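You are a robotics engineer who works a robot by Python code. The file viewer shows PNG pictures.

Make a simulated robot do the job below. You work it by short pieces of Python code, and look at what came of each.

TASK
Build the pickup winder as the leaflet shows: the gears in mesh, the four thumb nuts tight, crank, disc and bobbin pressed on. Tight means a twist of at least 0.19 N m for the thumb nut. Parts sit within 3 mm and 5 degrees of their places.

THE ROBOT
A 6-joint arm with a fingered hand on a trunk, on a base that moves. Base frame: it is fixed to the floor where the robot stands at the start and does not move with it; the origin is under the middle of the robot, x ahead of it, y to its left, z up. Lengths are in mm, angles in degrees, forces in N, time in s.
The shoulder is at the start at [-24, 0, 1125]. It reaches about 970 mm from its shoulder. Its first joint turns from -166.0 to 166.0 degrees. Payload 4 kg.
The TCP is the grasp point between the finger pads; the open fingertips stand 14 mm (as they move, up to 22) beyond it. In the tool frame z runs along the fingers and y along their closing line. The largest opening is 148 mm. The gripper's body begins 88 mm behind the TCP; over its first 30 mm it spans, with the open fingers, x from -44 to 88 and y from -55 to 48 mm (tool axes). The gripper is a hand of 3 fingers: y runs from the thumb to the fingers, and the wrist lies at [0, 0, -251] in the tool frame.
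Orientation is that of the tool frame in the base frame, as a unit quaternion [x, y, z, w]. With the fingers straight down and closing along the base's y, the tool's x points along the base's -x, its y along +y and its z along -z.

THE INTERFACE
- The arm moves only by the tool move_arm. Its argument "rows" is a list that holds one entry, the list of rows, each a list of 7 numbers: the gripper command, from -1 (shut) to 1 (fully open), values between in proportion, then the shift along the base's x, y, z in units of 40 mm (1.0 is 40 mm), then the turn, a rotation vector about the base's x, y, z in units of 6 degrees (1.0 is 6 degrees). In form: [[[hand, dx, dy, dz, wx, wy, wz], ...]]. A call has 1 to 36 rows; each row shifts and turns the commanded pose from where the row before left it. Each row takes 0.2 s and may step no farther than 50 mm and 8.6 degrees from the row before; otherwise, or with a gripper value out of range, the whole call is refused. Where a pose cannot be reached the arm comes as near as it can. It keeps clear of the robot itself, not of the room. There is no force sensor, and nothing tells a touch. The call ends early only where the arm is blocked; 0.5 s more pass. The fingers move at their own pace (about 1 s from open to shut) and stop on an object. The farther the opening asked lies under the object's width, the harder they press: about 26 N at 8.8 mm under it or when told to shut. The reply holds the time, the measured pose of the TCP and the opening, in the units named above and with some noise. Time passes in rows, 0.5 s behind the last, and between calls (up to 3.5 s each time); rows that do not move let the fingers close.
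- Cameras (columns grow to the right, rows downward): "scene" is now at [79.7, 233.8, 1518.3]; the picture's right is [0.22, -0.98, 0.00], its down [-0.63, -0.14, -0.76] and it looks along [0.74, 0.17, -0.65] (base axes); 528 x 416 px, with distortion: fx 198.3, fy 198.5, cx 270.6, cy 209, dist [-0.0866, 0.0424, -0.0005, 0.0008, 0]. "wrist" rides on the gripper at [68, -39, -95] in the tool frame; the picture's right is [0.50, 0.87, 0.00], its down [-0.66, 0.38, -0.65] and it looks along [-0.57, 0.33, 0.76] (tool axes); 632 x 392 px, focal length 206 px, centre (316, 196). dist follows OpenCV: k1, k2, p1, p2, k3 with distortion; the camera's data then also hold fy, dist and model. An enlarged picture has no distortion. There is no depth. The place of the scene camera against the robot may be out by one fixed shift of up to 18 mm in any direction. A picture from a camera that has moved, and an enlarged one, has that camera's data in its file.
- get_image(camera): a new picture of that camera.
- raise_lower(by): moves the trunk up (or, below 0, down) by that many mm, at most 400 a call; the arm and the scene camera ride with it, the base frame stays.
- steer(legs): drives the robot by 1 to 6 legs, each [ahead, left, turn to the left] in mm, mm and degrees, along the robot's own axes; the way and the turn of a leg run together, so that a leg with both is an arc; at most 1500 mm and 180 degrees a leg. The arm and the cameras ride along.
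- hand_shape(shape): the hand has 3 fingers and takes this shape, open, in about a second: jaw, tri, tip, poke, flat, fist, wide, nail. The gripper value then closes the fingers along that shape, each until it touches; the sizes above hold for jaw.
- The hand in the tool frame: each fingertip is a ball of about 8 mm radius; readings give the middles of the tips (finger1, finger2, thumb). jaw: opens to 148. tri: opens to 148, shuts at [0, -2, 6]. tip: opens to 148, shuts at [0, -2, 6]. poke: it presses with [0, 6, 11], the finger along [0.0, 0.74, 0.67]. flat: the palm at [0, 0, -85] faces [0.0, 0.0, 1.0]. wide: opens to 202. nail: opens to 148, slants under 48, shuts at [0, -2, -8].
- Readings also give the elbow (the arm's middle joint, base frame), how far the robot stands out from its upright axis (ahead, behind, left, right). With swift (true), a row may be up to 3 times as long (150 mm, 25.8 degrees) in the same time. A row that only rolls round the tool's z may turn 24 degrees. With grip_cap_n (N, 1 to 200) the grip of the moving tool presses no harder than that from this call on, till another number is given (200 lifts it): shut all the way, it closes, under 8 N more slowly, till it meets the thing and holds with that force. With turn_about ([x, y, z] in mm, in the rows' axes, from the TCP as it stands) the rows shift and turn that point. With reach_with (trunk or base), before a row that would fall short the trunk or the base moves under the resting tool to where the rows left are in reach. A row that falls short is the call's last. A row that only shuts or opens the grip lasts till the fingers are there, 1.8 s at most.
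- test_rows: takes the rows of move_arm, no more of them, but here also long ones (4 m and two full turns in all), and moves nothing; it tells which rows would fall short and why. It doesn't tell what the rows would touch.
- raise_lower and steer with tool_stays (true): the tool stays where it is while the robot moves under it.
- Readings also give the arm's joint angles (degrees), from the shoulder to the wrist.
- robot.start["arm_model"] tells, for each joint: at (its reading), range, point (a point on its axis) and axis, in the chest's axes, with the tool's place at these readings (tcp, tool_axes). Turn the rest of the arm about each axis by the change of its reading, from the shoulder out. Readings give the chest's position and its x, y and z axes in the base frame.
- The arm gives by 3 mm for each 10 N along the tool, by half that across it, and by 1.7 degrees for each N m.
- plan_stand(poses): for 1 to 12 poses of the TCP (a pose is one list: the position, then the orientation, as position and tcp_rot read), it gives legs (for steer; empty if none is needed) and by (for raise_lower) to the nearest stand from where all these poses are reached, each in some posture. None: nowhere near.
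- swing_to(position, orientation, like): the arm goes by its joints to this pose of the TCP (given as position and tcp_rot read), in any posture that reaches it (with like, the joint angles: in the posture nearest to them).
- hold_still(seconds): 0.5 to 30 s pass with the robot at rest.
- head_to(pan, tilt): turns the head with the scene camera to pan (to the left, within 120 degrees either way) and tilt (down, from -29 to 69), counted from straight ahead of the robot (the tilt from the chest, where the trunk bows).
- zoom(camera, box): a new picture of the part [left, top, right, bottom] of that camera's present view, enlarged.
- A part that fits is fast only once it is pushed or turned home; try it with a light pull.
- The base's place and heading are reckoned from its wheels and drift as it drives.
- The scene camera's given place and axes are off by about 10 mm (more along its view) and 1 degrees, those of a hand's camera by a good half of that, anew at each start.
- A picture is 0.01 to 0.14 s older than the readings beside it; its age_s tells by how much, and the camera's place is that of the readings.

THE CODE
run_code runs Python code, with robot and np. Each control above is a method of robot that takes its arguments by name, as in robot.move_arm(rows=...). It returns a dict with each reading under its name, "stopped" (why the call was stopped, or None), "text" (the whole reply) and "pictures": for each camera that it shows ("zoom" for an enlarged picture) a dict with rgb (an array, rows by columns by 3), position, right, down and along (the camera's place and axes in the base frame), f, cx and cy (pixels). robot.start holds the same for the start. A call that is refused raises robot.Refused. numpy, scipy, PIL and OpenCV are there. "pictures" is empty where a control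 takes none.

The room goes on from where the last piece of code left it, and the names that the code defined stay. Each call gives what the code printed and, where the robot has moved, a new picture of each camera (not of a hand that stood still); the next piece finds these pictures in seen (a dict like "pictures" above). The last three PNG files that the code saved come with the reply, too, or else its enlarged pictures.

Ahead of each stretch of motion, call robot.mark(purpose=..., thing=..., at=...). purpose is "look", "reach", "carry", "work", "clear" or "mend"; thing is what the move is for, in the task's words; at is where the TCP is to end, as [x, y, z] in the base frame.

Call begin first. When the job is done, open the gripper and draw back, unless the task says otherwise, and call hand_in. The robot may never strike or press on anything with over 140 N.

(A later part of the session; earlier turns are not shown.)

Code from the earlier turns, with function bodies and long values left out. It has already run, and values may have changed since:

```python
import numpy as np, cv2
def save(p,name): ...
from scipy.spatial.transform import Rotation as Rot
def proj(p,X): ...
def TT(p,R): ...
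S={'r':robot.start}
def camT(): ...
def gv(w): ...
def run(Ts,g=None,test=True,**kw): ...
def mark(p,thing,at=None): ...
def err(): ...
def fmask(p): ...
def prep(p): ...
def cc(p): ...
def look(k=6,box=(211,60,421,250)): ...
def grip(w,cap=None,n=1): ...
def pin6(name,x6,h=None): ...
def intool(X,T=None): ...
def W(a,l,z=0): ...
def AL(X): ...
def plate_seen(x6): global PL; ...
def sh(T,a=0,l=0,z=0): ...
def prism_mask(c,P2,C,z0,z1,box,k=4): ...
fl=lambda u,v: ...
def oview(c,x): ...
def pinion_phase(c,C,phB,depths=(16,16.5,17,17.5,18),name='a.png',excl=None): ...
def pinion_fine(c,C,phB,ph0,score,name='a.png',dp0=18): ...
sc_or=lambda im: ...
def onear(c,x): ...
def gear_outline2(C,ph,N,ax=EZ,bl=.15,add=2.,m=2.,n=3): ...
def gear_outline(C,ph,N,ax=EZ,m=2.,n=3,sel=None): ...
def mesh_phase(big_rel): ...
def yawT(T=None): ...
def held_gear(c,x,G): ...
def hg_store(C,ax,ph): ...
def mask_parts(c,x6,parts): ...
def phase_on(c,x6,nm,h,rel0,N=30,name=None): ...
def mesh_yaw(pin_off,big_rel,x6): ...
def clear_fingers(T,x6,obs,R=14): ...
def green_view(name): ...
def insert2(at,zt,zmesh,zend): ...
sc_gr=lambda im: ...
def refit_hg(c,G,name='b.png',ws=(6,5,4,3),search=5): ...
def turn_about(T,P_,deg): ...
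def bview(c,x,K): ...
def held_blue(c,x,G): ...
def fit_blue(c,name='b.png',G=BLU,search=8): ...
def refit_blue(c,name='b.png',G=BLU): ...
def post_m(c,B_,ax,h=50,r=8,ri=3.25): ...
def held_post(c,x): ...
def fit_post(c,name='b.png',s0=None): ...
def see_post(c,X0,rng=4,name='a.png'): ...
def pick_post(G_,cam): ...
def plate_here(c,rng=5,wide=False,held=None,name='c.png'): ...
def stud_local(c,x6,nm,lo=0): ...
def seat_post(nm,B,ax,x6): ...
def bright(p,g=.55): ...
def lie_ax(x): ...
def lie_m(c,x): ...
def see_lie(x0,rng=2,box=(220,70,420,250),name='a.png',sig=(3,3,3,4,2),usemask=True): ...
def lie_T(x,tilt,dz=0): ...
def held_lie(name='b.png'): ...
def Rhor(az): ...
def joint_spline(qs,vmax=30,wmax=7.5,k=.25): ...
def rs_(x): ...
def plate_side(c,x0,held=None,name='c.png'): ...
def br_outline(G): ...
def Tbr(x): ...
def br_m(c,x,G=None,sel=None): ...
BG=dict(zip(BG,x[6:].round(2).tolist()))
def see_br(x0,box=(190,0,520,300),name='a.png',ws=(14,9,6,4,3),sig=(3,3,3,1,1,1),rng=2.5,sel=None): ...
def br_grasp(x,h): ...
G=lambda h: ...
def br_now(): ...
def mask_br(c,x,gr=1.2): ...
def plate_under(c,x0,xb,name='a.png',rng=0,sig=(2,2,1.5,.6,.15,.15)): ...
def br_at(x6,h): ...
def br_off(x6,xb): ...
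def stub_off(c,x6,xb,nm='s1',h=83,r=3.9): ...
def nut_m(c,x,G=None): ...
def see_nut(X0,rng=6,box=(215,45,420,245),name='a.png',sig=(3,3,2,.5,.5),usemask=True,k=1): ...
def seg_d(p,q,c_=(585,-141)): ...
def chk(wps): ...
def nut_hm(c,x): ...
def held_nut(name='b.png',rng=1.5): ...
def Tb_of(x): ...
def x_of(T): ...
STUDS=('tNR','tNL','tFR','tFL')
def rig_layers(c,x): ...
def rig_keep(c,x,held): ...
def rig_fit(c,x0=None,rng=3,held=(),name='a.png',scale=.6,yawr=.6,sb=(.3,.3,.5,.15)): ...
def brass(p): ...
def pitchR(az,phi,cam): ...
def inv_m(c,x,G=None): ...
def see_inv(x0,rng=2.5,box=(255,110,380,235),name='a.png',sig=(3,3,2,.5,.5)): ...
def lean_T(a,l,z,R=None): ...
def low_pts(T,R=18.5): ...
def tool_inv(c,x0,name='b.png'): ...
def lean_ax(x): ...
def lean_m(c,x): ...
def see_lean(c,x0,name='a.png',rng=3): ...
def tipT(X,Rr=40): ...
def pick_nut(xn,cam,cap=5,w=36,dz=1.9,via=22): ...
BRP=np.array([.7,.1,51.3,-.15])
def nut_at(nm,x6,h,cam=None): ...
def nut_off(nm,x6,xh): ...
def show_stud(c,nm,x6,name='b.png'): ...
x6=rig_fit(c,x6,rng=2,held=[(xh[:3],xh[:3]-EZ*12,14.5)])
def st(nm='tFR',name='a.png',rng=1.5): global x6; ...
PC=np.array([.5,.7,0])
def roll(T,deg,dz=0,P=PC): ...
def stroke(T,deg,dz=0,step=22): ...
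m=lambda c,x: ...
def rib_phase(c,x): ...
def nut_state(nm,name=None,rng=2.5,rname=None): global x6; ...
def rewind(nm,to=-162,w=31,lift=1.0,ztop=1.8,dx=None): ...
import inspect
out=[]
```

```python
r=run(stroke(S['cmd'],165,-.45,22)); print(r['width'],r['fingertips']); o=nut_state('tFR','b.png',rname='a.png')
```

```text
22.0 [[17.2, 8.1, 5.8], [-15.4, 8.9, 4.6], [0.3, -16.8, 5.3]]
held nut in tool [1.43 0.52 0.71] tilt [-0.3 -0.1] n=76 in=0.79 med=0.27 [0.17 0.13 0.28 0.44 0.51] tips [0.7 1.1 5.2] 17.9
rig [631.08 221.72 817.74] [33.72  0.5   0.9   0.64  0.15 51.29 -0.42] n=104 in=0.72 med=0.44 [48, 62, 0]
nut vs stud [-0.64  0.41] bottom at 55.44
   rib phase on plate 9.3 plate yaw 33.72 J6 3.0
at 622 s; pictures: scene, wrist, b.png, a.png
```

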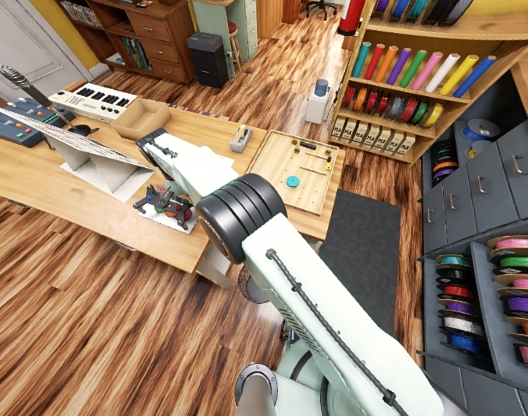

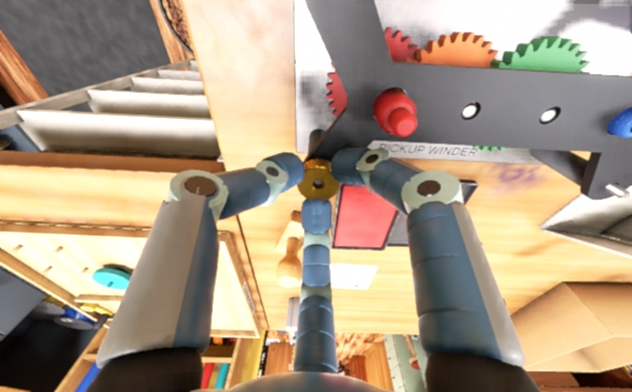

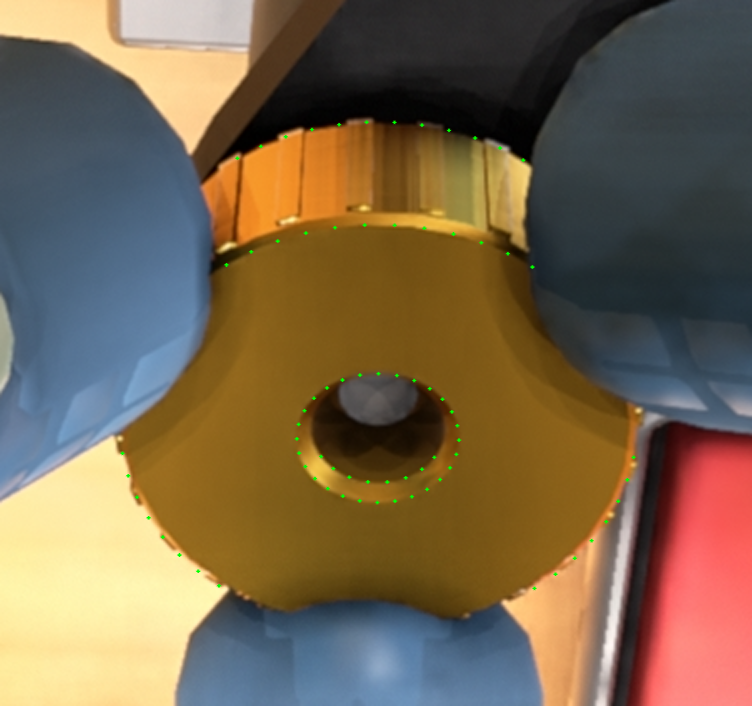

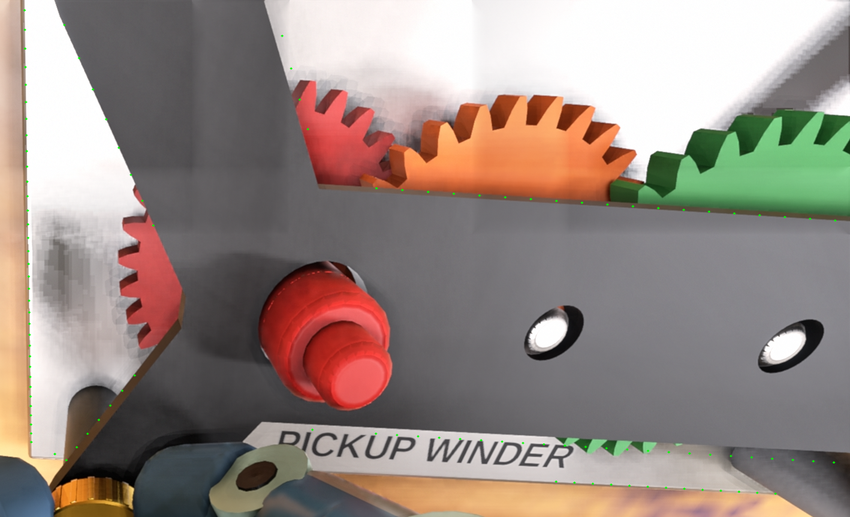

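```python
r=run(stroke(S['cmd'],150,-.35,22)); print(r['width'],r['fingertips']); o=nut_state('tFR','b.png',rname='a.png')
```

```text
22.4 [[15.5, 8.2, 6.3], [-17.3, 9.9, 6.2], [0.7, -17.8, 4.7]]
held nut in tool [-0.09  0.37  0.79] tilt [ 0.7 -0.3] n=75 in=0.80 med=0.23 [0.08 0.17 0.25 0.49 0.36] tips [-1.3  0.6  5.7] 18.5
rig [631.3  222.12 815.9 ] [33.37  0.37  0.81  0.65 -0.28 50.68 -0.2 ] n=149 in=0.93 med=0.24 [43, 60, 48]
nut vs stud [0.11 0.18] bottom at 56.59
   rib phase on plate 15.0 plate yaw 33.37 J6 152.9
at 624 s; pictures: scene, wrist, b.png, a.png
```

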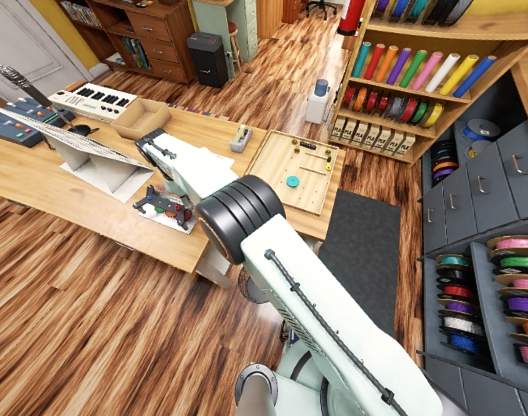

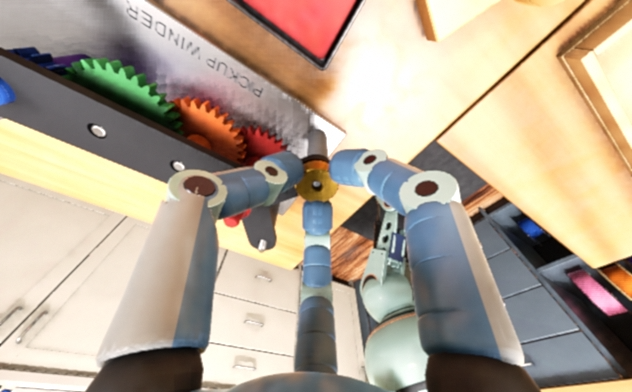

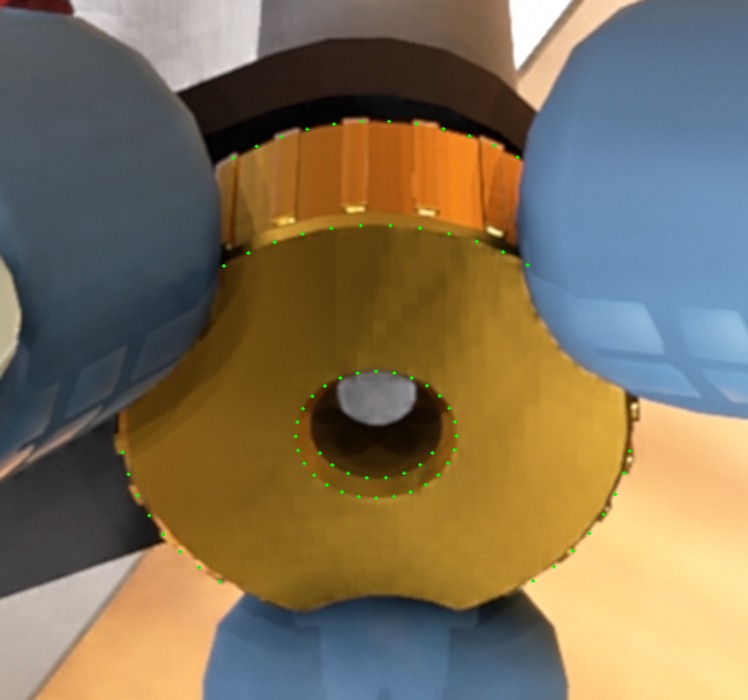

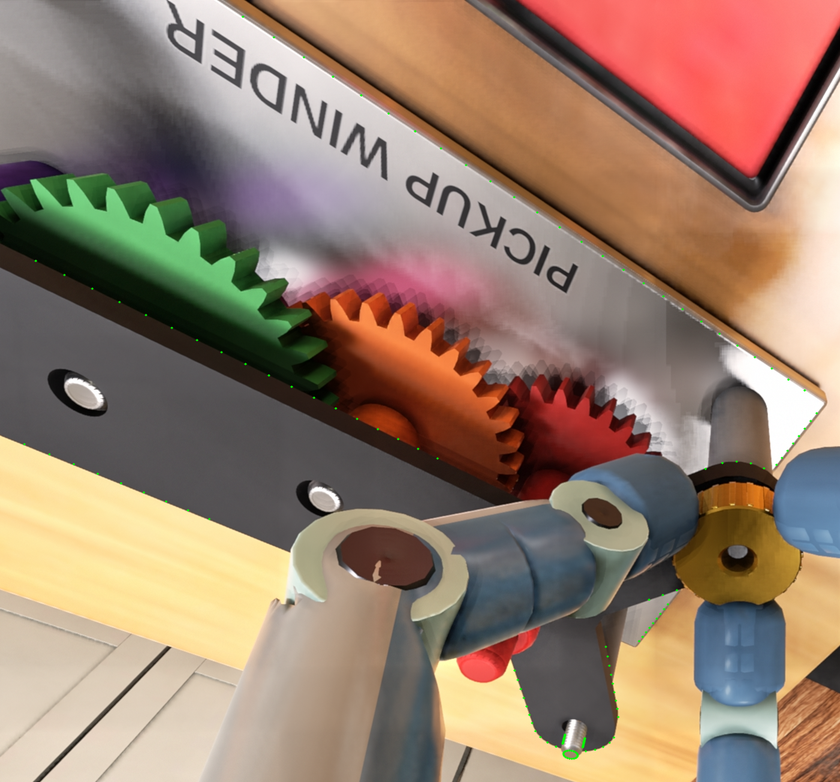

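```python
r=rewind('tFR',to=-40); r=grip(None,16); o=nut_state('tFR','a.png')
print(S['r']['tcp_rot'], err())
r=run(stroke(S['cmd'],67.5,-.15,14)); print(r['width'],r['fingertips'],err()); o=nut_state('tFR','b.png',rname='c.png')
```

```text
w 23.7 [[15.9, 10.5, 4.3], [-15.2, 8.5, 5.5], [-0.5, -18.1, 5.0]] t 628.1
held nut in tool [ 1.81 -0.32  1.31] tilt [-0.7 -0.4] n=76 in=0.83 med=0.25 [0.04 0.14 0.2  0.51 0.35] tips [1.  0.1 4.9] 18.2
rig [631.3  220.23 815.12] [33.6  -0.    0.08  0.88  0.08 50.38  0.04] n=230 in=0.77 med=0.39 [74, 65, 96]
nut vs stud [-0.36  0.09] bottom at 56.67
   rib phase on plate 8.2 plate yaw 33.6 J6 -40.2
cam-cmd [-1.42  0.77 -2.29] [-0.22  0.22  0.1 ] read-cmd [-1.9 -1.1 -2. ] w 23.7 q [-63.5  64.   43.8  -7.4  68.9 -40.2] t 628.1
[-0.421, 0.907, 0.0, -0.002] None
cam-cmd [-2.81  0.39 -1.72] [-0.06  0.24  0.29] read-cmd [-3.3  0.8 -1.1] w 22.0 q [-63.6  63.9  44.   -7.5  68.7  27.2] t 629.8
22.0 [[16.3, 4.9, 4.6], [-13.8, 12.3, 6.4], [-0.5, -18.1, 5.0]] None
held nut in tool [-0.55 -0.52  2.01] tilt [-0.7  0.8] n=75 in=0.76 med=0.45 [0.23 0.04 0.32 0.42 0.62] tips [-0.9 -0.2  5.3] 17.9
rig [632.65 220.23 814.72] [33.33 -0.26 -0.32  0.63  0.12 50.23 -0.08] n=135 in=0.84 med=0.22 [52, 54, 29]
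nut vs stud [-0.09 -0.23] bottom at 55.49
   rib phase on plate 0.3 plate yaw 33.33 J6 27.2
at 630 s; pictures: scene, wrist, a.png, b.png, c.png
```

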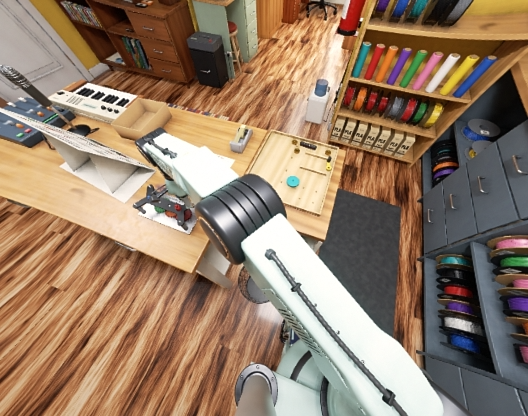

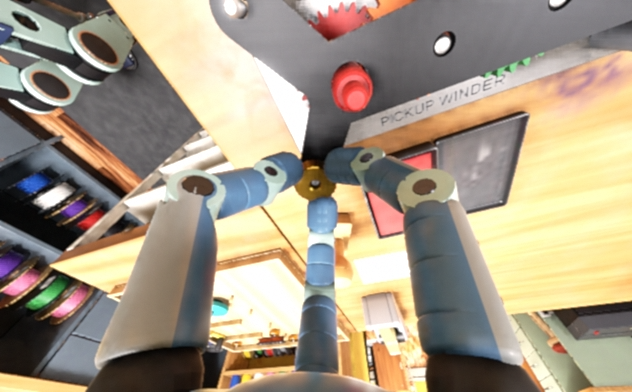

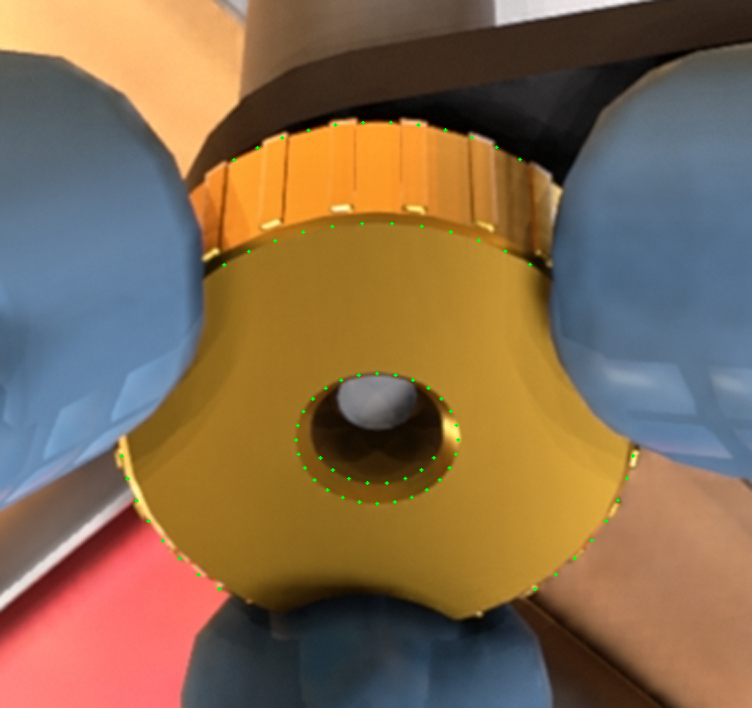

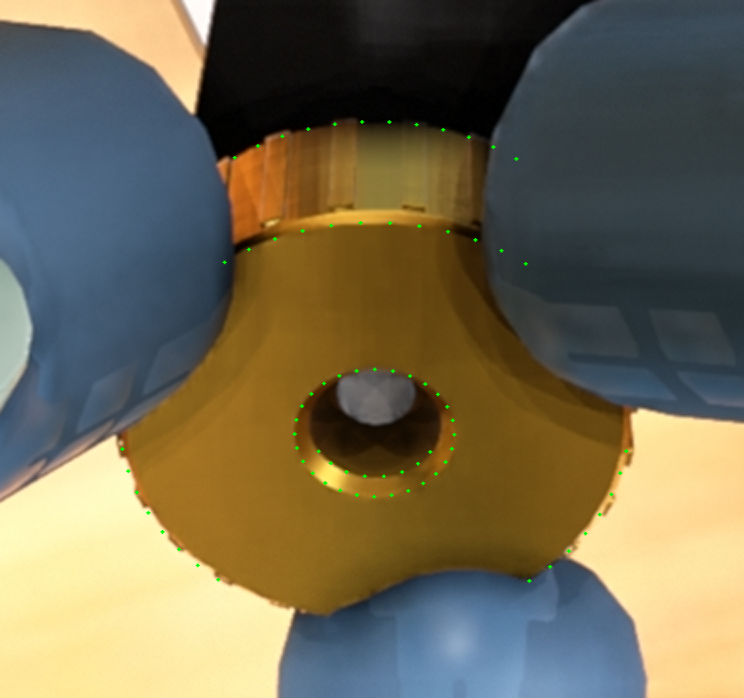

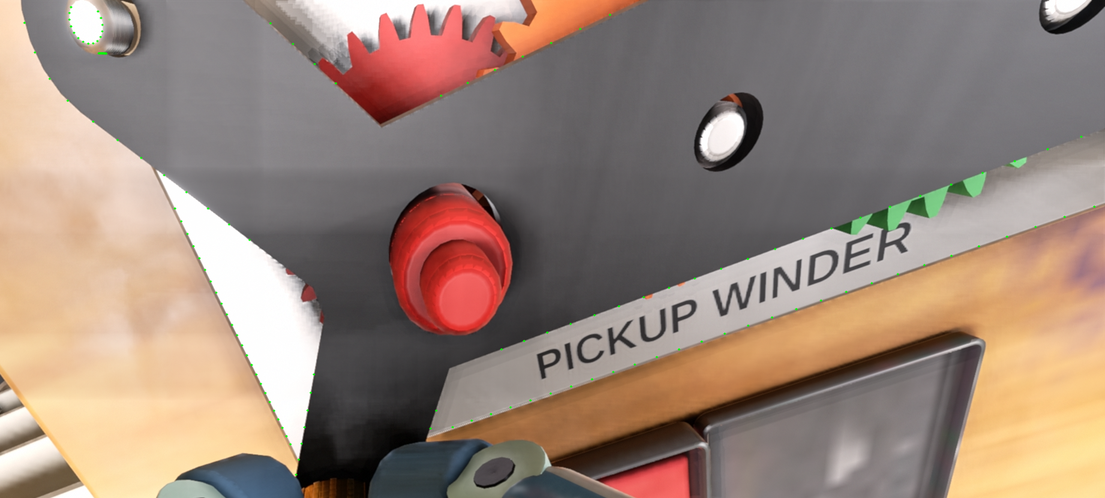

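```python
r=robot.get_image(camera='wrist'); print(r.keys()); print(r['text'][:1500])
```

```text
dict_keys(['stopped', 'text', 'taken', 'pictures'])
taken
at 630 s; pictures: none, as the robot has not moved
```

```python
ys=[]
for i in range(6):
    T=camT(); ys.append(np.r_[T[:3,3]-S['cmd'][:3,3],np.degrees(Rot.from_matrix(T[:3,:3]@S['cmd'][:3,:3].T).as_rotvec())])
print(np.array(ys).round(3))
print(S['r']['text'])
```

```text
[[-2.814  0.392 -1.725 -0.056  0.239  0.294]
 [-2.814  0.392 -1.725 -0.056  0.239  0.294]
 [-2.814  0.392 -1.725 -0.056  0.239  0.294]
 [-2.814  0.392 -1.725 -0.056  0.239  0.294]
 [-2.814  0.392 -1.725 -0.056  0.239  0.294]
 [-2.814  0.392 -1.725 -0.056  0.239  0.294]]
time_s: 629.8
position: [473.3, 392.0, 884.6]
tcp_rot: [0.152, 0.988, -0.001, 0.0]
width: 22.0
shape: tri
fingertips: [[16.3, 4.9, 4.6], [-13.8, 12.3, 6.4], [-0.5, -18.1, 5.0]]
joint angles: [-63.6, 63.9, 0.0, 44.0, -7.5, 68.7, 27.2]
elbow: [531.0, 59.0, 1225.1]
joints allow a turn about the tool's z of: [140.0, -200.0]
trunk travel left (down, up): [-268.0, 49.0]
robot x, y, heading: [579.3, -285.9, 33.6]
stands out: [346.0, 283.0, 682.0, 260.0]
chest position: [532.3, -314.4, 1121.0]
chest axes: [[0.8249, 0.5479, -0.1391], [-0.5533, 0.833, -0.0004], [0.1156, 0.0773, 0.9903]]
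head pan, tilt: [19.9, 62.0]
at 630 s; pictures: none, as the robot has not moved
```

```python
r=run(stroke(S['cmd'],22.5,0,9)); print(r['width'],r['fingertips']);err(); o=nut_state('tFR','b.png',rname='c.png')
```

```text
17.5 [[-3.1, 15.0, 0.2], [-5.6, -4.4, -1.7], [0.2, -12.6, 2.3]]
cam-cmd [ 2.19 -1.78  1.37] [ 0.28  0.13 -0.22] read-cmd [ 1.3 -1.6  3.2] w 17.5 q [-63.5  63.   45.3  -7.6  68.1  50.1] t 631.1
held nut in tool [12.83  2.46  0.57] tilt [ 2.9 -0.7] n=57 in=0.63 med=0.58 [0.32 0.06 0.49 0.95 0.8 ] tips [13.5  3.   0.3] 20.5
rig [633.16 221.09 813.41] [33.95 -0.26 -0.31  0.7   0.1  51.3  -0.15] n=19 in=0.53 med=0.96 [0, 0, 48]
nut vs stud [-3.02 12.38] bottom at 58.3
   rib phase on plate 6.7 plate yaw 33.95 J6 50.1
at 631 s; pictures: scene, wrist, b.png, c.png
```

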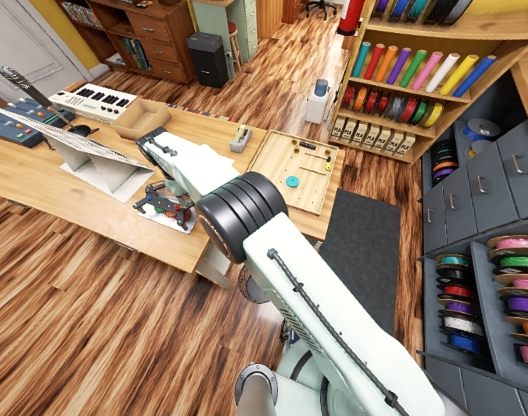

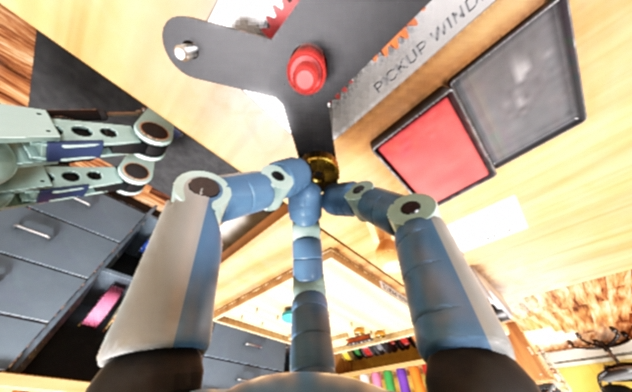

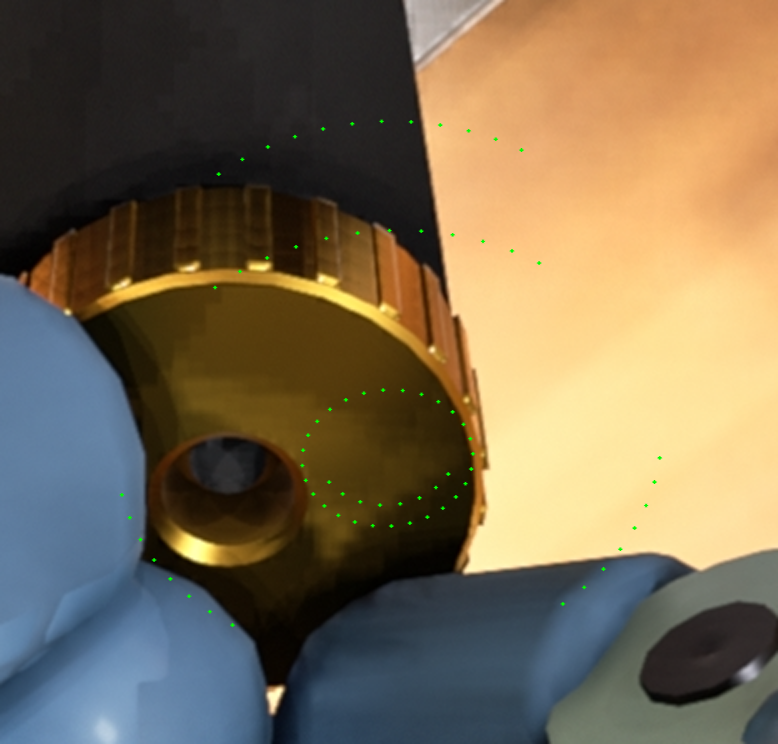

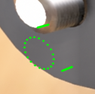

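```python
c=cc(look(4,(130,0,520,260))); save(c,'a.png')
print(PC, x6.round(2), AL(x6[:3]))
x6=np.r_[W(631.3,221.0,815.3),33.4,0,0,BRP]
x6=rig_fit(c,x6,rng=8,name='c.png',scale=.8)
print(intool(pin6('tFR',x6,69.2)))
```

```text
[0.5 0.7 0. ] [388.43 449.45 813.41  33.95  -0.26  -0.31   0.7    0.1   51.3   -0.15] [633.164 221.087 813.412]
rig [635.11 223.68 814.41] [30.96 -0.   -0.03  0.7   0.1  51.3  -0.15] n=70 in=0.91 med=0.25 [0, 0, 74]
[ 0.987 -0.635  2.047]
at 631 s; pictures: a.png, c.png
```

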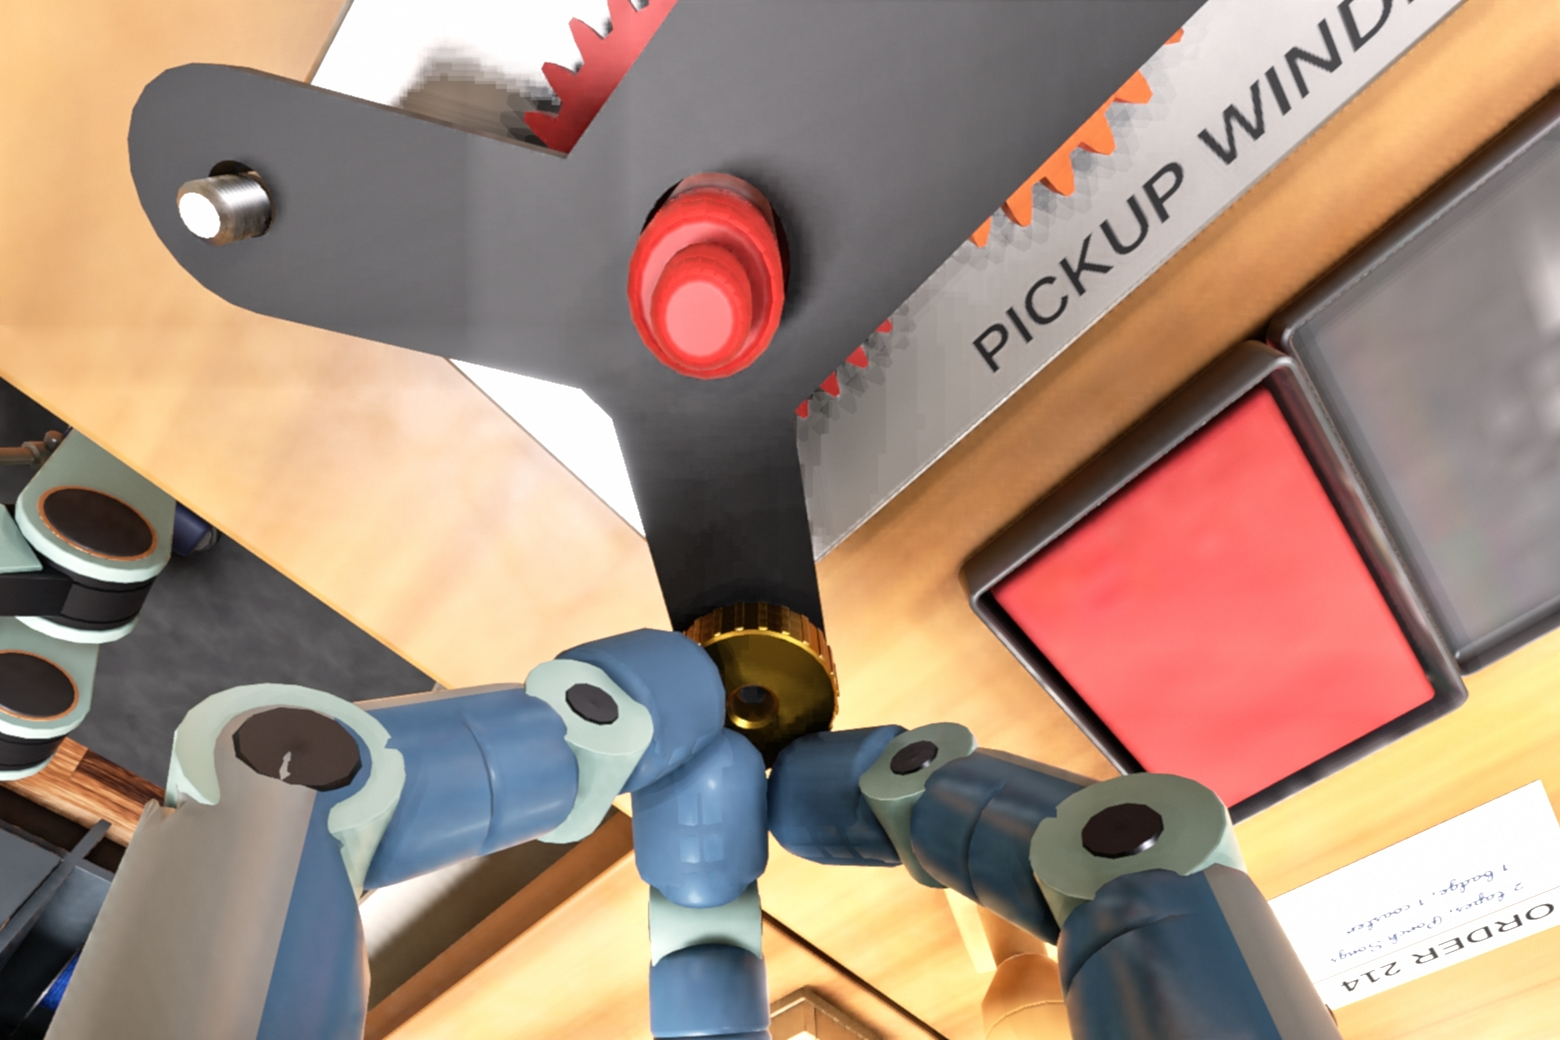

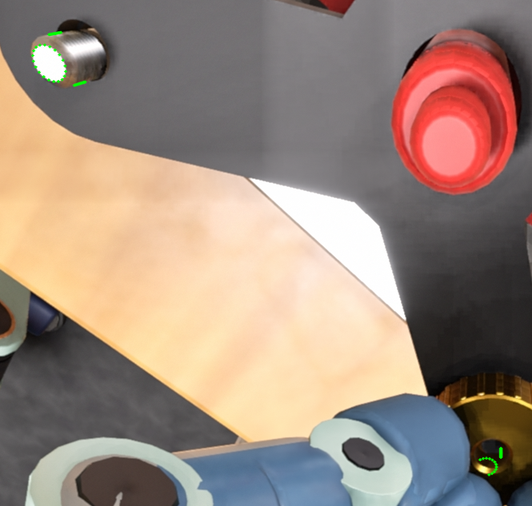

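```python
print(c['fm'].mean())
```

```text
1.0
at 631 s; pictures: none, as the robot has not moved
```

```python
_fmask=fmask
def fmask(c):
    m=np.zeros(c['rgb'].shape[:2],np.uint8);m[600:]=1;return m
p=look(4,(130,0,520,260)); c=cc(p)
x6=np.r_[W(631.3,221.0,815.3),33.0,0,0,BRP]
x6=rig_fit(c,x6,rng=8,name='c.png',scale=.8)
print(intool(pin6('tFR',x6,69.2)))
fmask=_fmask
```

```text
rig [633.43 224.29 814.15] [31.9  -0.   -0.01  0.7   0.1  51.3  -0.15] n=48 in=1.00 med=0.11 [0, 0, 48]
[ 2.219 -0.31   2.331]
at 631 s; pictures: c.png
```

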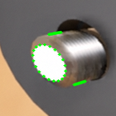

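```python
for k in STUDS: print(k,(pin6(k,x6,60)-c['position'])@c['along'])
```

```text
tNR 89.29222598751413
tNL 2.2216806230567556
tFR 129.53197685005472
tFL 42.46143148559734
at 631 s; pictures: none, as the robot has not moved
```

```python
def _hull_front(c,P_,zmin=12):
    P_=np.asarray(P_,float);d=(P_-c['position'])@c['along'];F=P_[d>=zmin];B=P_[d<zmin]
    if len(F)==0:return None
    if len(B):
        dF=d[d>=zmin];dB=d[d<zmin];t=(dF[:,None]-zmin)/(dF[:,None]-dB[None]);F=np.vstack([F,(F[:,None]+t[...,None]*(B[None]-F[:,None])).reshape(-1,3)])
    return cv2.convexHull(np.clip(proj(c,F),-30000,30000).astype(np.int32))
def mask_cyl(c,C0,C1,r):
    prep(c);ax=(C1-C0)/np.linalg.norm(C1-C0);th=np.linspace(0,2*np.pi,32,endpoint=False);u=np.cross(ax,[1,.1,.01]);u/=np.linalg.norm(u);v=np.cross(ax,u);e=r*(np.outer(np.cos(th),u)+np.outer(np.sin(th),v))
    h=_hull_front(c,np.vstack([C0+e,C1+e]));c['fm']=c['fm'].copy()
    if h is not None:cv2.fillConvexPoly(c['fm'],h,1)
def mask_br(c,x,gr=1.2):
    prep(c);T=Tbr(x);c['fm']=c['fm'].copy();polys=[[(-80,-BG['hw']-gr),(80,-BG['hw']-gr),(80,BG['hw']+gr),(-80,BG['hw']+gr)]]
    th=np.linspace(0,6.28,16);e=np.c_[np.cos(th),np.sin(th)]*(BG['aw']+gr)
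    for su in(-1,1):
        for sv in(-1,1):polys.append(np.vstack([e+[su*BG['ua'],0],e+[su*97.05,sv*42.6]]))
    for P in polys:
        P=np.array(P,float);P=np.vstack([np.c_[P,np.zeros(len(P))],np.c_[P,np.zeros(len(P))-BG['t']]])@T[:3,:3].T+T[:3,3]
        h=_hull_front(c,P)
        if h is not None:cv2.fillConvexPoly(c['fm'],h,1)
c=cc(look(4,(100,0,560,260)))
x6=np.r_[W(633,223,814.5),32.0,0,0,BRP]
x6=rig_fit(c,x6,rng=5,name='c.png',scale=.8,held=[(pin6('tFR',x6,56),pin6('tFR',x6,70),16)])
print(intool(pin6('tFR',x6,69.2)))
```

```text
rig [629.74 223.69 810.7 ] [33.76 -0.63 -0.25  0.35  0.37 49.64 -0.04] n=140 in=0.86 med=0.33 [37, 55, 48]
[ 3.943 -0.672  4.539]
at 631 s; pictures: c.png
```

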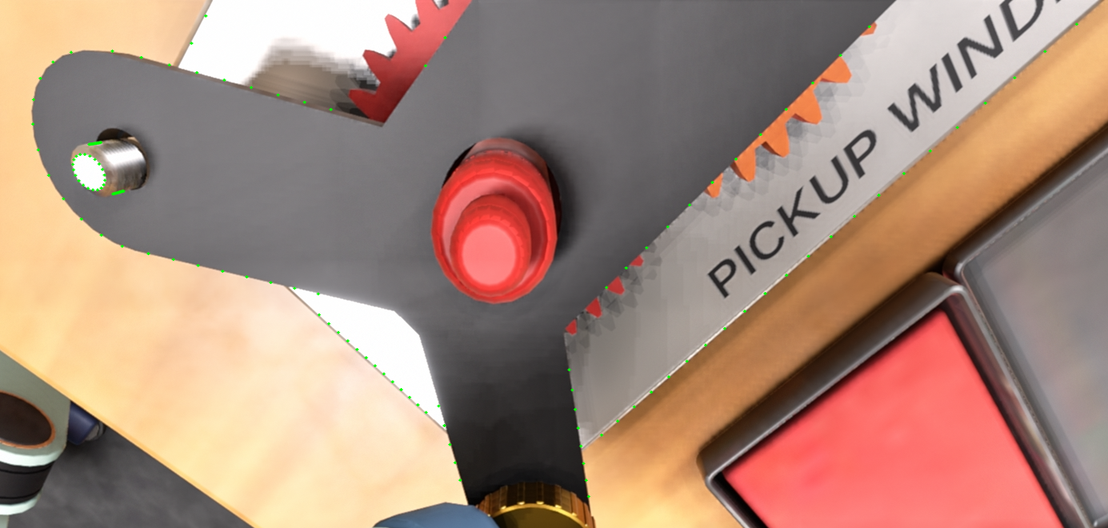

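```python
print(BG, S['cmd'][:3,3], STUDS)
mark('mend','thumb nut',S['cmd'][:3,3])
T=S['cmd'].copy()
r=run([sh(T,0,0,5),sh(T,0,0,8),sh(T,0,0,8)],[gv(20),gv(30),gv(34)],grip_cap_n=8); print(r['width'],r['fingertips']);err()
c=cc(look(4,(100,0,560,260)))
x6=np.r_[W(631,221,815),33.6,0,0,BRP]
x6=rig_fit(c,x6,rng=3,name='c.png',scale=.6,held=[(pin6('tFR',x6,56),pin6('tFR',x6,70),16)])
xn,c2=see_nut(pin6('tFR',x6,69.2),2,box=(255,110,380,235),name='b.png'); nut_off('tFR',x6,xn)
```

```text
{'t': 5.28, 'hw': 18.81, 'aw': 11.89, 'rb': 9.17, 'rs': 8.12, 'rm': 4.59, 'rc': 3.56, 'ua': 69.35} [476.246 391.205 885.69 ] ('tNR', 'tNL', 'tFR', 'tFL')
33.6 [[22.4, 12.6, 5.9], [-21.8, 12.9, 5.6], [-0.6, -25.3, 5.9]]
cam-cmd [-1.25  0.06 -2.13] [ 0.35  0.12 -0.05] read-cmd [-1.6 -1.6 -0.7] w 33.6 q [-63.7  62.6  45.2  -7.6  68.4  50. ] t 632.1
rig [631.61 221.2  814.52] [33.56 -0.67 -0.21  0.42  0.39 49.72  0.02] n=140 in=0.79 med=0.35 [36, 57, 48]
nut top [674.7  125.55 884.15] [0.3 0.1] n=101 in=0.74 med=0.42 in tool [ 1.17 -0.38  9.54]
nut vs stud [-0.5   0.04] bottom at 55.54
at 632 s; pictures: scene, wrist, c.png, b.png
```

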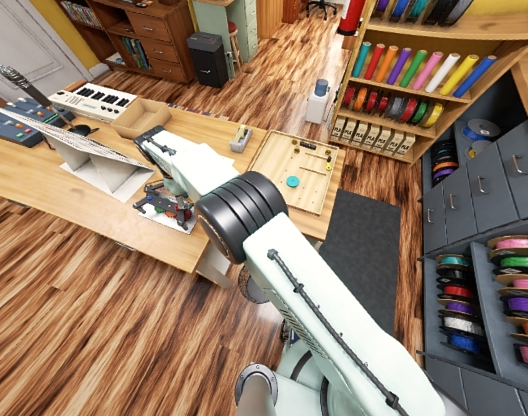

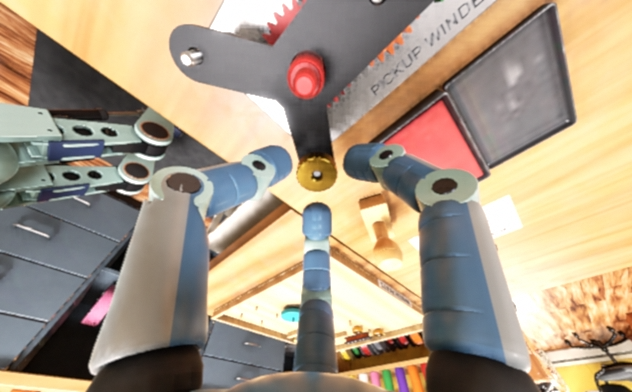

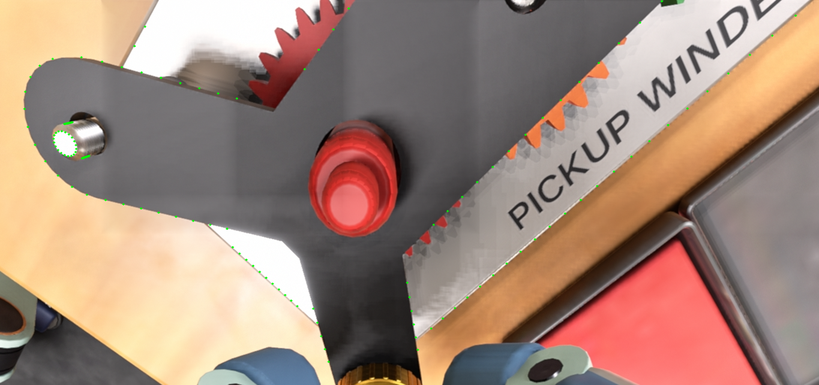

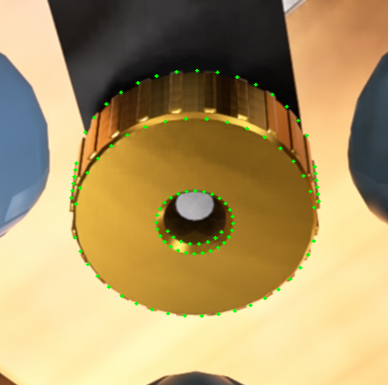

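```python
def yawerr():
    T=camT();return np.degrees(Rot.from_matrix(T[:3,:3]@S['cmd'][:3,:3].T).as_rotvec())[2],(T[:3,3]-S['cmd'][:3,3])
def tq_state(nm,tag=''):
    c=cc(look(4,(100,0,560,260)));x=rig_fit(c,x6,rng=3,name='c.png',scale=.6,held=[(pin6(nm,x6,56),pin6(nm,x6,70),16)])
    y,d=yawerr();t=np.array(S['r']['fingertips']);print(tag,'yaw rig',round(x[3],2),'yaw cam',round(y,2),d.round(1),'tips',t.tolist(),'w',S['r']['width']);return x,c
R=roll(S['cmd'],-6)[:3,:3];Tg=TT(xn[:3]-R@np.array([.3,.3,-.3]),R)
mark('work','thumb nut',Tg[:3,3])
r=run([sh(Tg,0,0,5),Tg]);r=grip(None,20);xa,ca=tq_state('tFR','gripped');S['nutT'][:3]=[.3,.3,0];held_nut('a.png')
r=run(stroke(S['cmd'],15,0,8));xb,cb=tq_state('tFR','15');held_nut('b.png')
```

```text
w 19.7 [[15.3, 9.1, 6.2], [-15.5, 8.5, 6.3], [0.0, -17.6, 6.0]] t 634.0
rig [631.27 221.57 814.22] [33.69 -0.8  -0.38  0.38 -0.06 50.05 -0.19] n=145 in=0.73 med=0.47 [41, 56, 48]
gripped yaw rig 33.69 yaw cam 0.09 [-0.  -0.4 -1.2] tips [[15.3, 9.1, 6.2], [-15.5, 8.5, 6.3], [0.0, -17.6, 6.0]] w 19.7
held nut in tool [ 0.4   0.31 -0.12] tilt [-0.   0.7] n=76 in=0.74 med=0.32 [0.2  0.04 0.27 0.35 0.57] tips [0.1 0.1 6.2] 17.7
rig [631.62 221.27 814.72] [33.57 -0.7  -0.11  0.45  0.02 50.17 -0.17] n=130 in=0.82 med=0.35 [32, 50, 48]
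15 yaw rig 33.57 yaw cam 0.22 [-1.4  0.9 -3.2] tips [[16.0, 6.3, 4.2], [-13.9, 12.0, 5.0], [-0.2, -16.9, 5.0]] w 20.2
held nut in tool [ 0.01  0.65 -0.75] tilt [ 0.2 -0. ] n=76 in=0.83 med=0.39 [0.27 0.11 0.37 0.46 0.55] tips [-0.6  0.6  4.7] 17.5
at 635 s; pictures: scene, wrist, a.png, c.png, b.png
```

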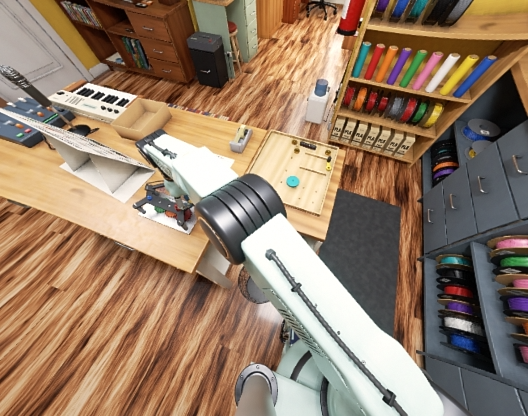

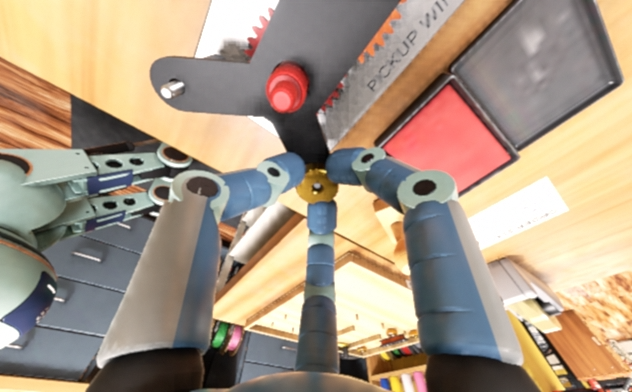

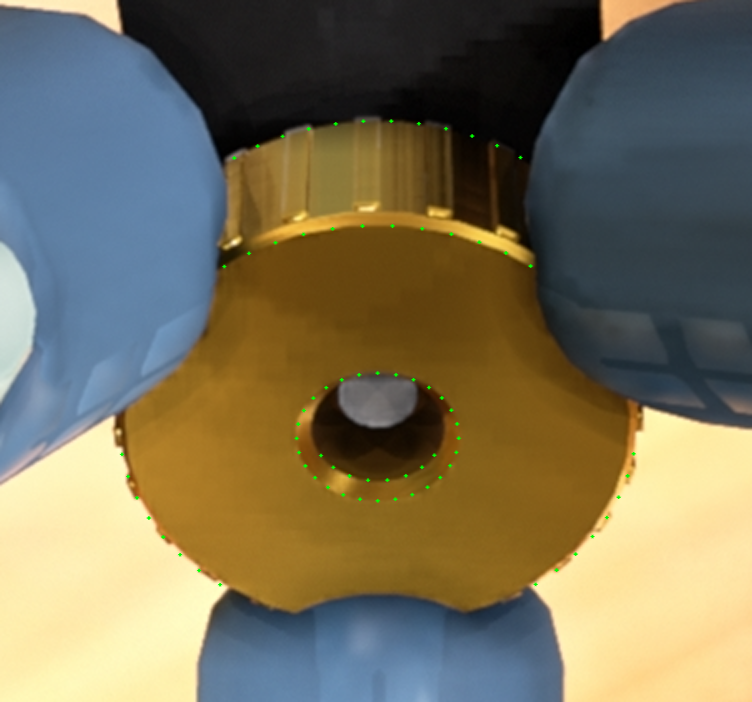

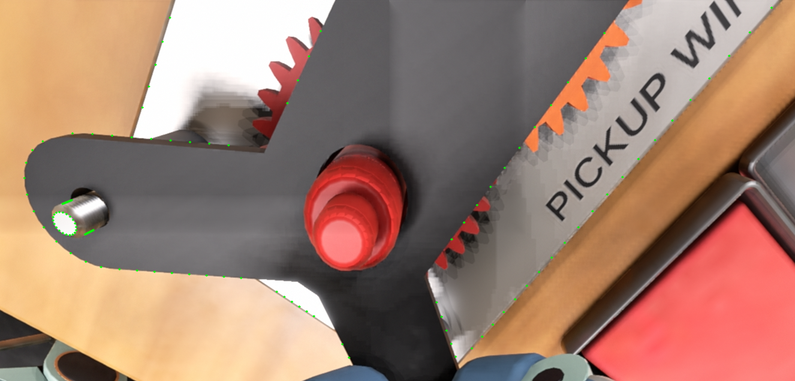

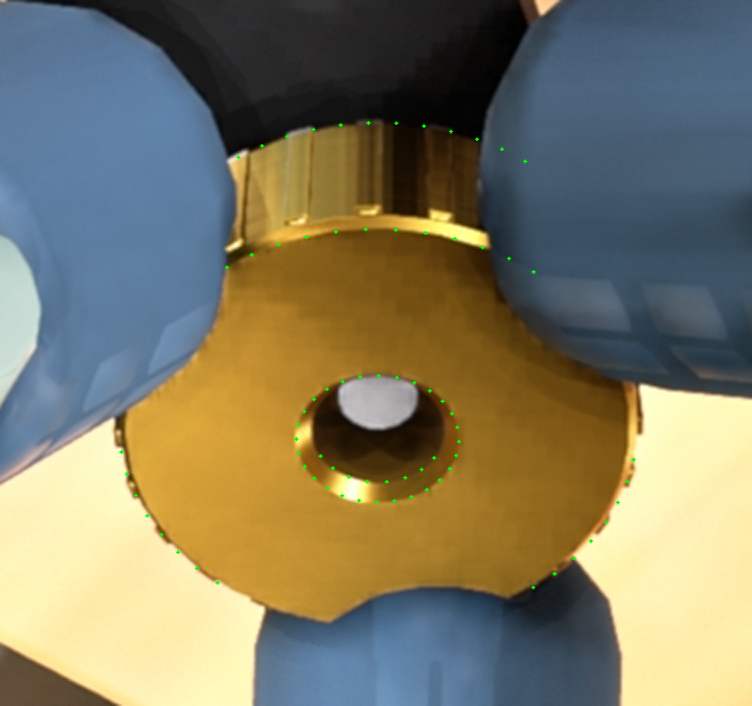

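```python
r=run(stroke(S['cmd'],10,-.3,7));xb,cb=tq_state('tFR','25');held_nut('b.png')
```

```text
rig [631.86 221.02 814.46] [33.   -0.51  0.1   0.8   0.11 50.54 -0.01] n=124 in=0.90 med=0.31 [28, 48, 48]
25 yaw rig 33.0 yaw cam 0.52 [-1.3  0.4 -2.2] tips [[15.6, 4.9, 5.1], [-14.1, 12.5, 5.9], [-0.2, -16.9, 5.0]] w 20.2
held nut in tool [-0.52  0.61 -0.53] tilt [0.4 0.4] n=76 in=0.74 med=0.38 [0.19 0.11 0.29 0.54 0.63] tips [-1.3  0.5  5.3] 17.5
at 636 s; pictures: scene, wrist, c.png, b.png
```

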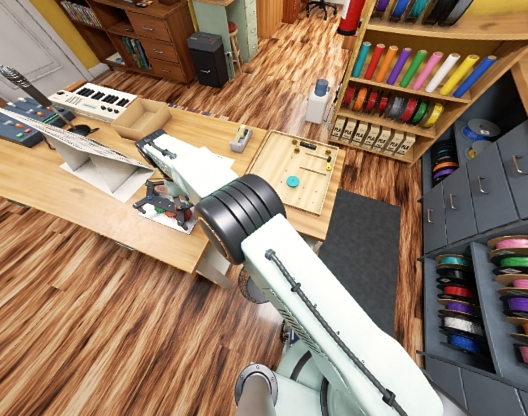

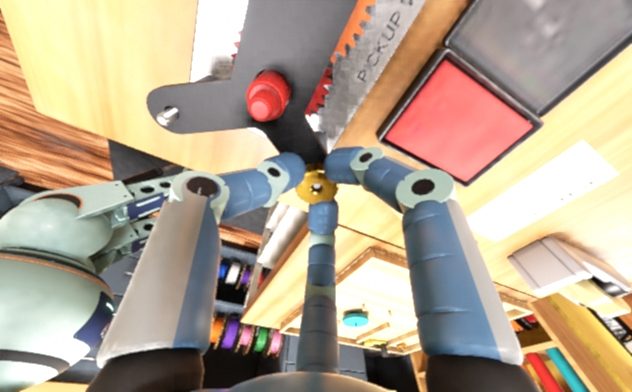

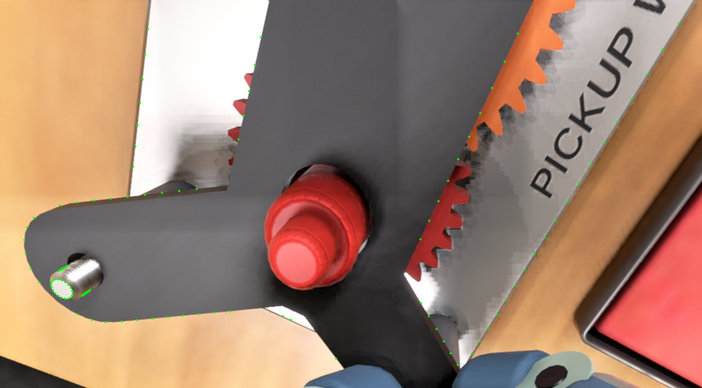

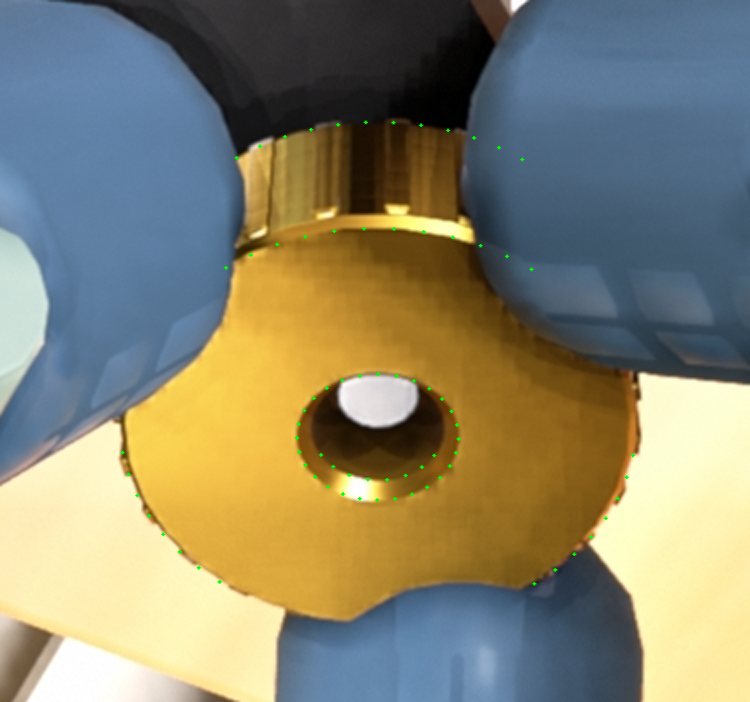

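```python
def give(p0,p1,nm=None):
    """rigid shift of the camera from p1 (free) to p0 (loaded), from tracked features; depth per feature from planes, far ones left out"""
    g0=cv2.cvtColor(p0['rgb'],cv2.COLOR_RGB2GRAY);g1=cv2.cvtColor(p1['rgb'],cv2.COLOR_RGB2GRAY)
    m=cv2.dilate(np.maximum(fmask(p0),fmask(p1)),np.ones((41,41),np.uint8))==0
    f=cv2.goodFeaturesToTrack(g1,1500,.01,10,mask=m.astype(np.uint8))
    f0,s,e=cv2.calcOpticalFlowPyrLK(g1,g0,f,None,winSize=(25,25),maxLevel=3);fb,s2,_=cv2.calcOpticalFlowPyrLK(g0,g1,f0,None,winSize=(25,25),maxLevel=3)
    ok=(s[:,0]&s2[:,0]).astype(bool)&(np.linalg.norm(fb-f,axis=2)[:,0]<.3);f=f[ok,0];f0=f0[ok,0]
    ray=lambda p,u:p['along']+np.outer((u[:,0]-p['cx'])/p['f'],p['right'])+np.outer((u[:,1]-p['cy'])/p['f'],p['down'])
    d=ray(p1,f);C=p1['position'];inv=np.zeros(len(f))
    with np.errstate(all='ignore'):
        tb=(806-C[2])/d[:,2];A=np.array([AL(C+di*t) if t>0 else [0,0,0] for di,t in zip(d,tb)])
        tbl=(tb>0)&(A[:,0]>545)&(A[:,0]<1230)&(A[:,1]>-320)&(A[:,1]<1200)
        tr=(862-C[2])/d[:,2];B=np.array([AL(C+di*t) if t>0 else [0,0,0] for di,t in zip(d,tr)]);rig=(tr>0)&(abs(B[:,0]-631)<58)&(abs(B[:,1]-221)<115)
        t=np.where(rig,tr,np.where(tbl,tb,np.where(d[:,2]<0,np.minimum(-C[2]/d[:,2],2500),2500)))
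    X=d*t[:,None];piv=S['cmd'][:3,3]-C;wgt=np.where(rig,.3,1.)
    def res(x):
        R=Rot.from_rotvec(np.radians(x[3:])).as_matrix();Y=(X-piv-x[:3])@R+piv;z=Y@p1['along']
        return ((np.c_[Y@p1['right']/z*p1['f']+p1['cx'],Y@p1['down']/z*p1['f']+p1['cy']]-f0)*wgt[:,None]).ravel()
    from scipy.optimize import least_squares
    o=least_squares(res,np.zeros(6),loss='cauchy',f_scale=.3);print('give',o.x[:3].round(2),o.x[3:].round(3),'n',len(f),'med',np.median(abs(o.fun)).round(2),'-> torque',round(o.x[5]/1.7,3),'N m');return o.x
p0=cc(look(2,(0,0,632,392)))
r=grip(31); p1=cc(look(2,(0,0,632,392))); g=give(p0,p1); xb,cb=tq_state('tFR','free')
xn,c2=see_nut(pin6('tFR',x6,69.2),2,box=(255,110,380,235),name='b.png'); nut_off('tFR',xb,xn)
```

```text
w 31.0 [[19.7, 9.8, 6.2], [-19.7, 12.7, 5.3], [0.0, -22.5, 6.2]] t 637.5
give [-0.27  1.38  0.1 ] [0.01  0.032 0.53 ] n 266 med 0.2 -> torque 0.312 N m
rig [631.51 222.03 814.42] [33.53 -0.51  0.1   0.76  0.14 50.54  0.  ] n=125 in=0.82 med=0.30 [28, 49, 48]
free yaw rig 33.53 yaw cam -0.01 [-0.5 -2.  -2.7] tips [[19.7, 9.8, 6.2], [-19.7, 12.7, 5.3], [0.0, -22.5, 6.2]] w 31.0
nut top [675.35 126.38 884.13] [ 0.1 -0.1] n=87 in=0.84 med=0.36 in tool [ 1.    1.04 -0.58]
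nut vs stud [-0.09  0.23] bottom at 56.13
at 637 s; pictures: scene, wrist, c.png, b.png
```

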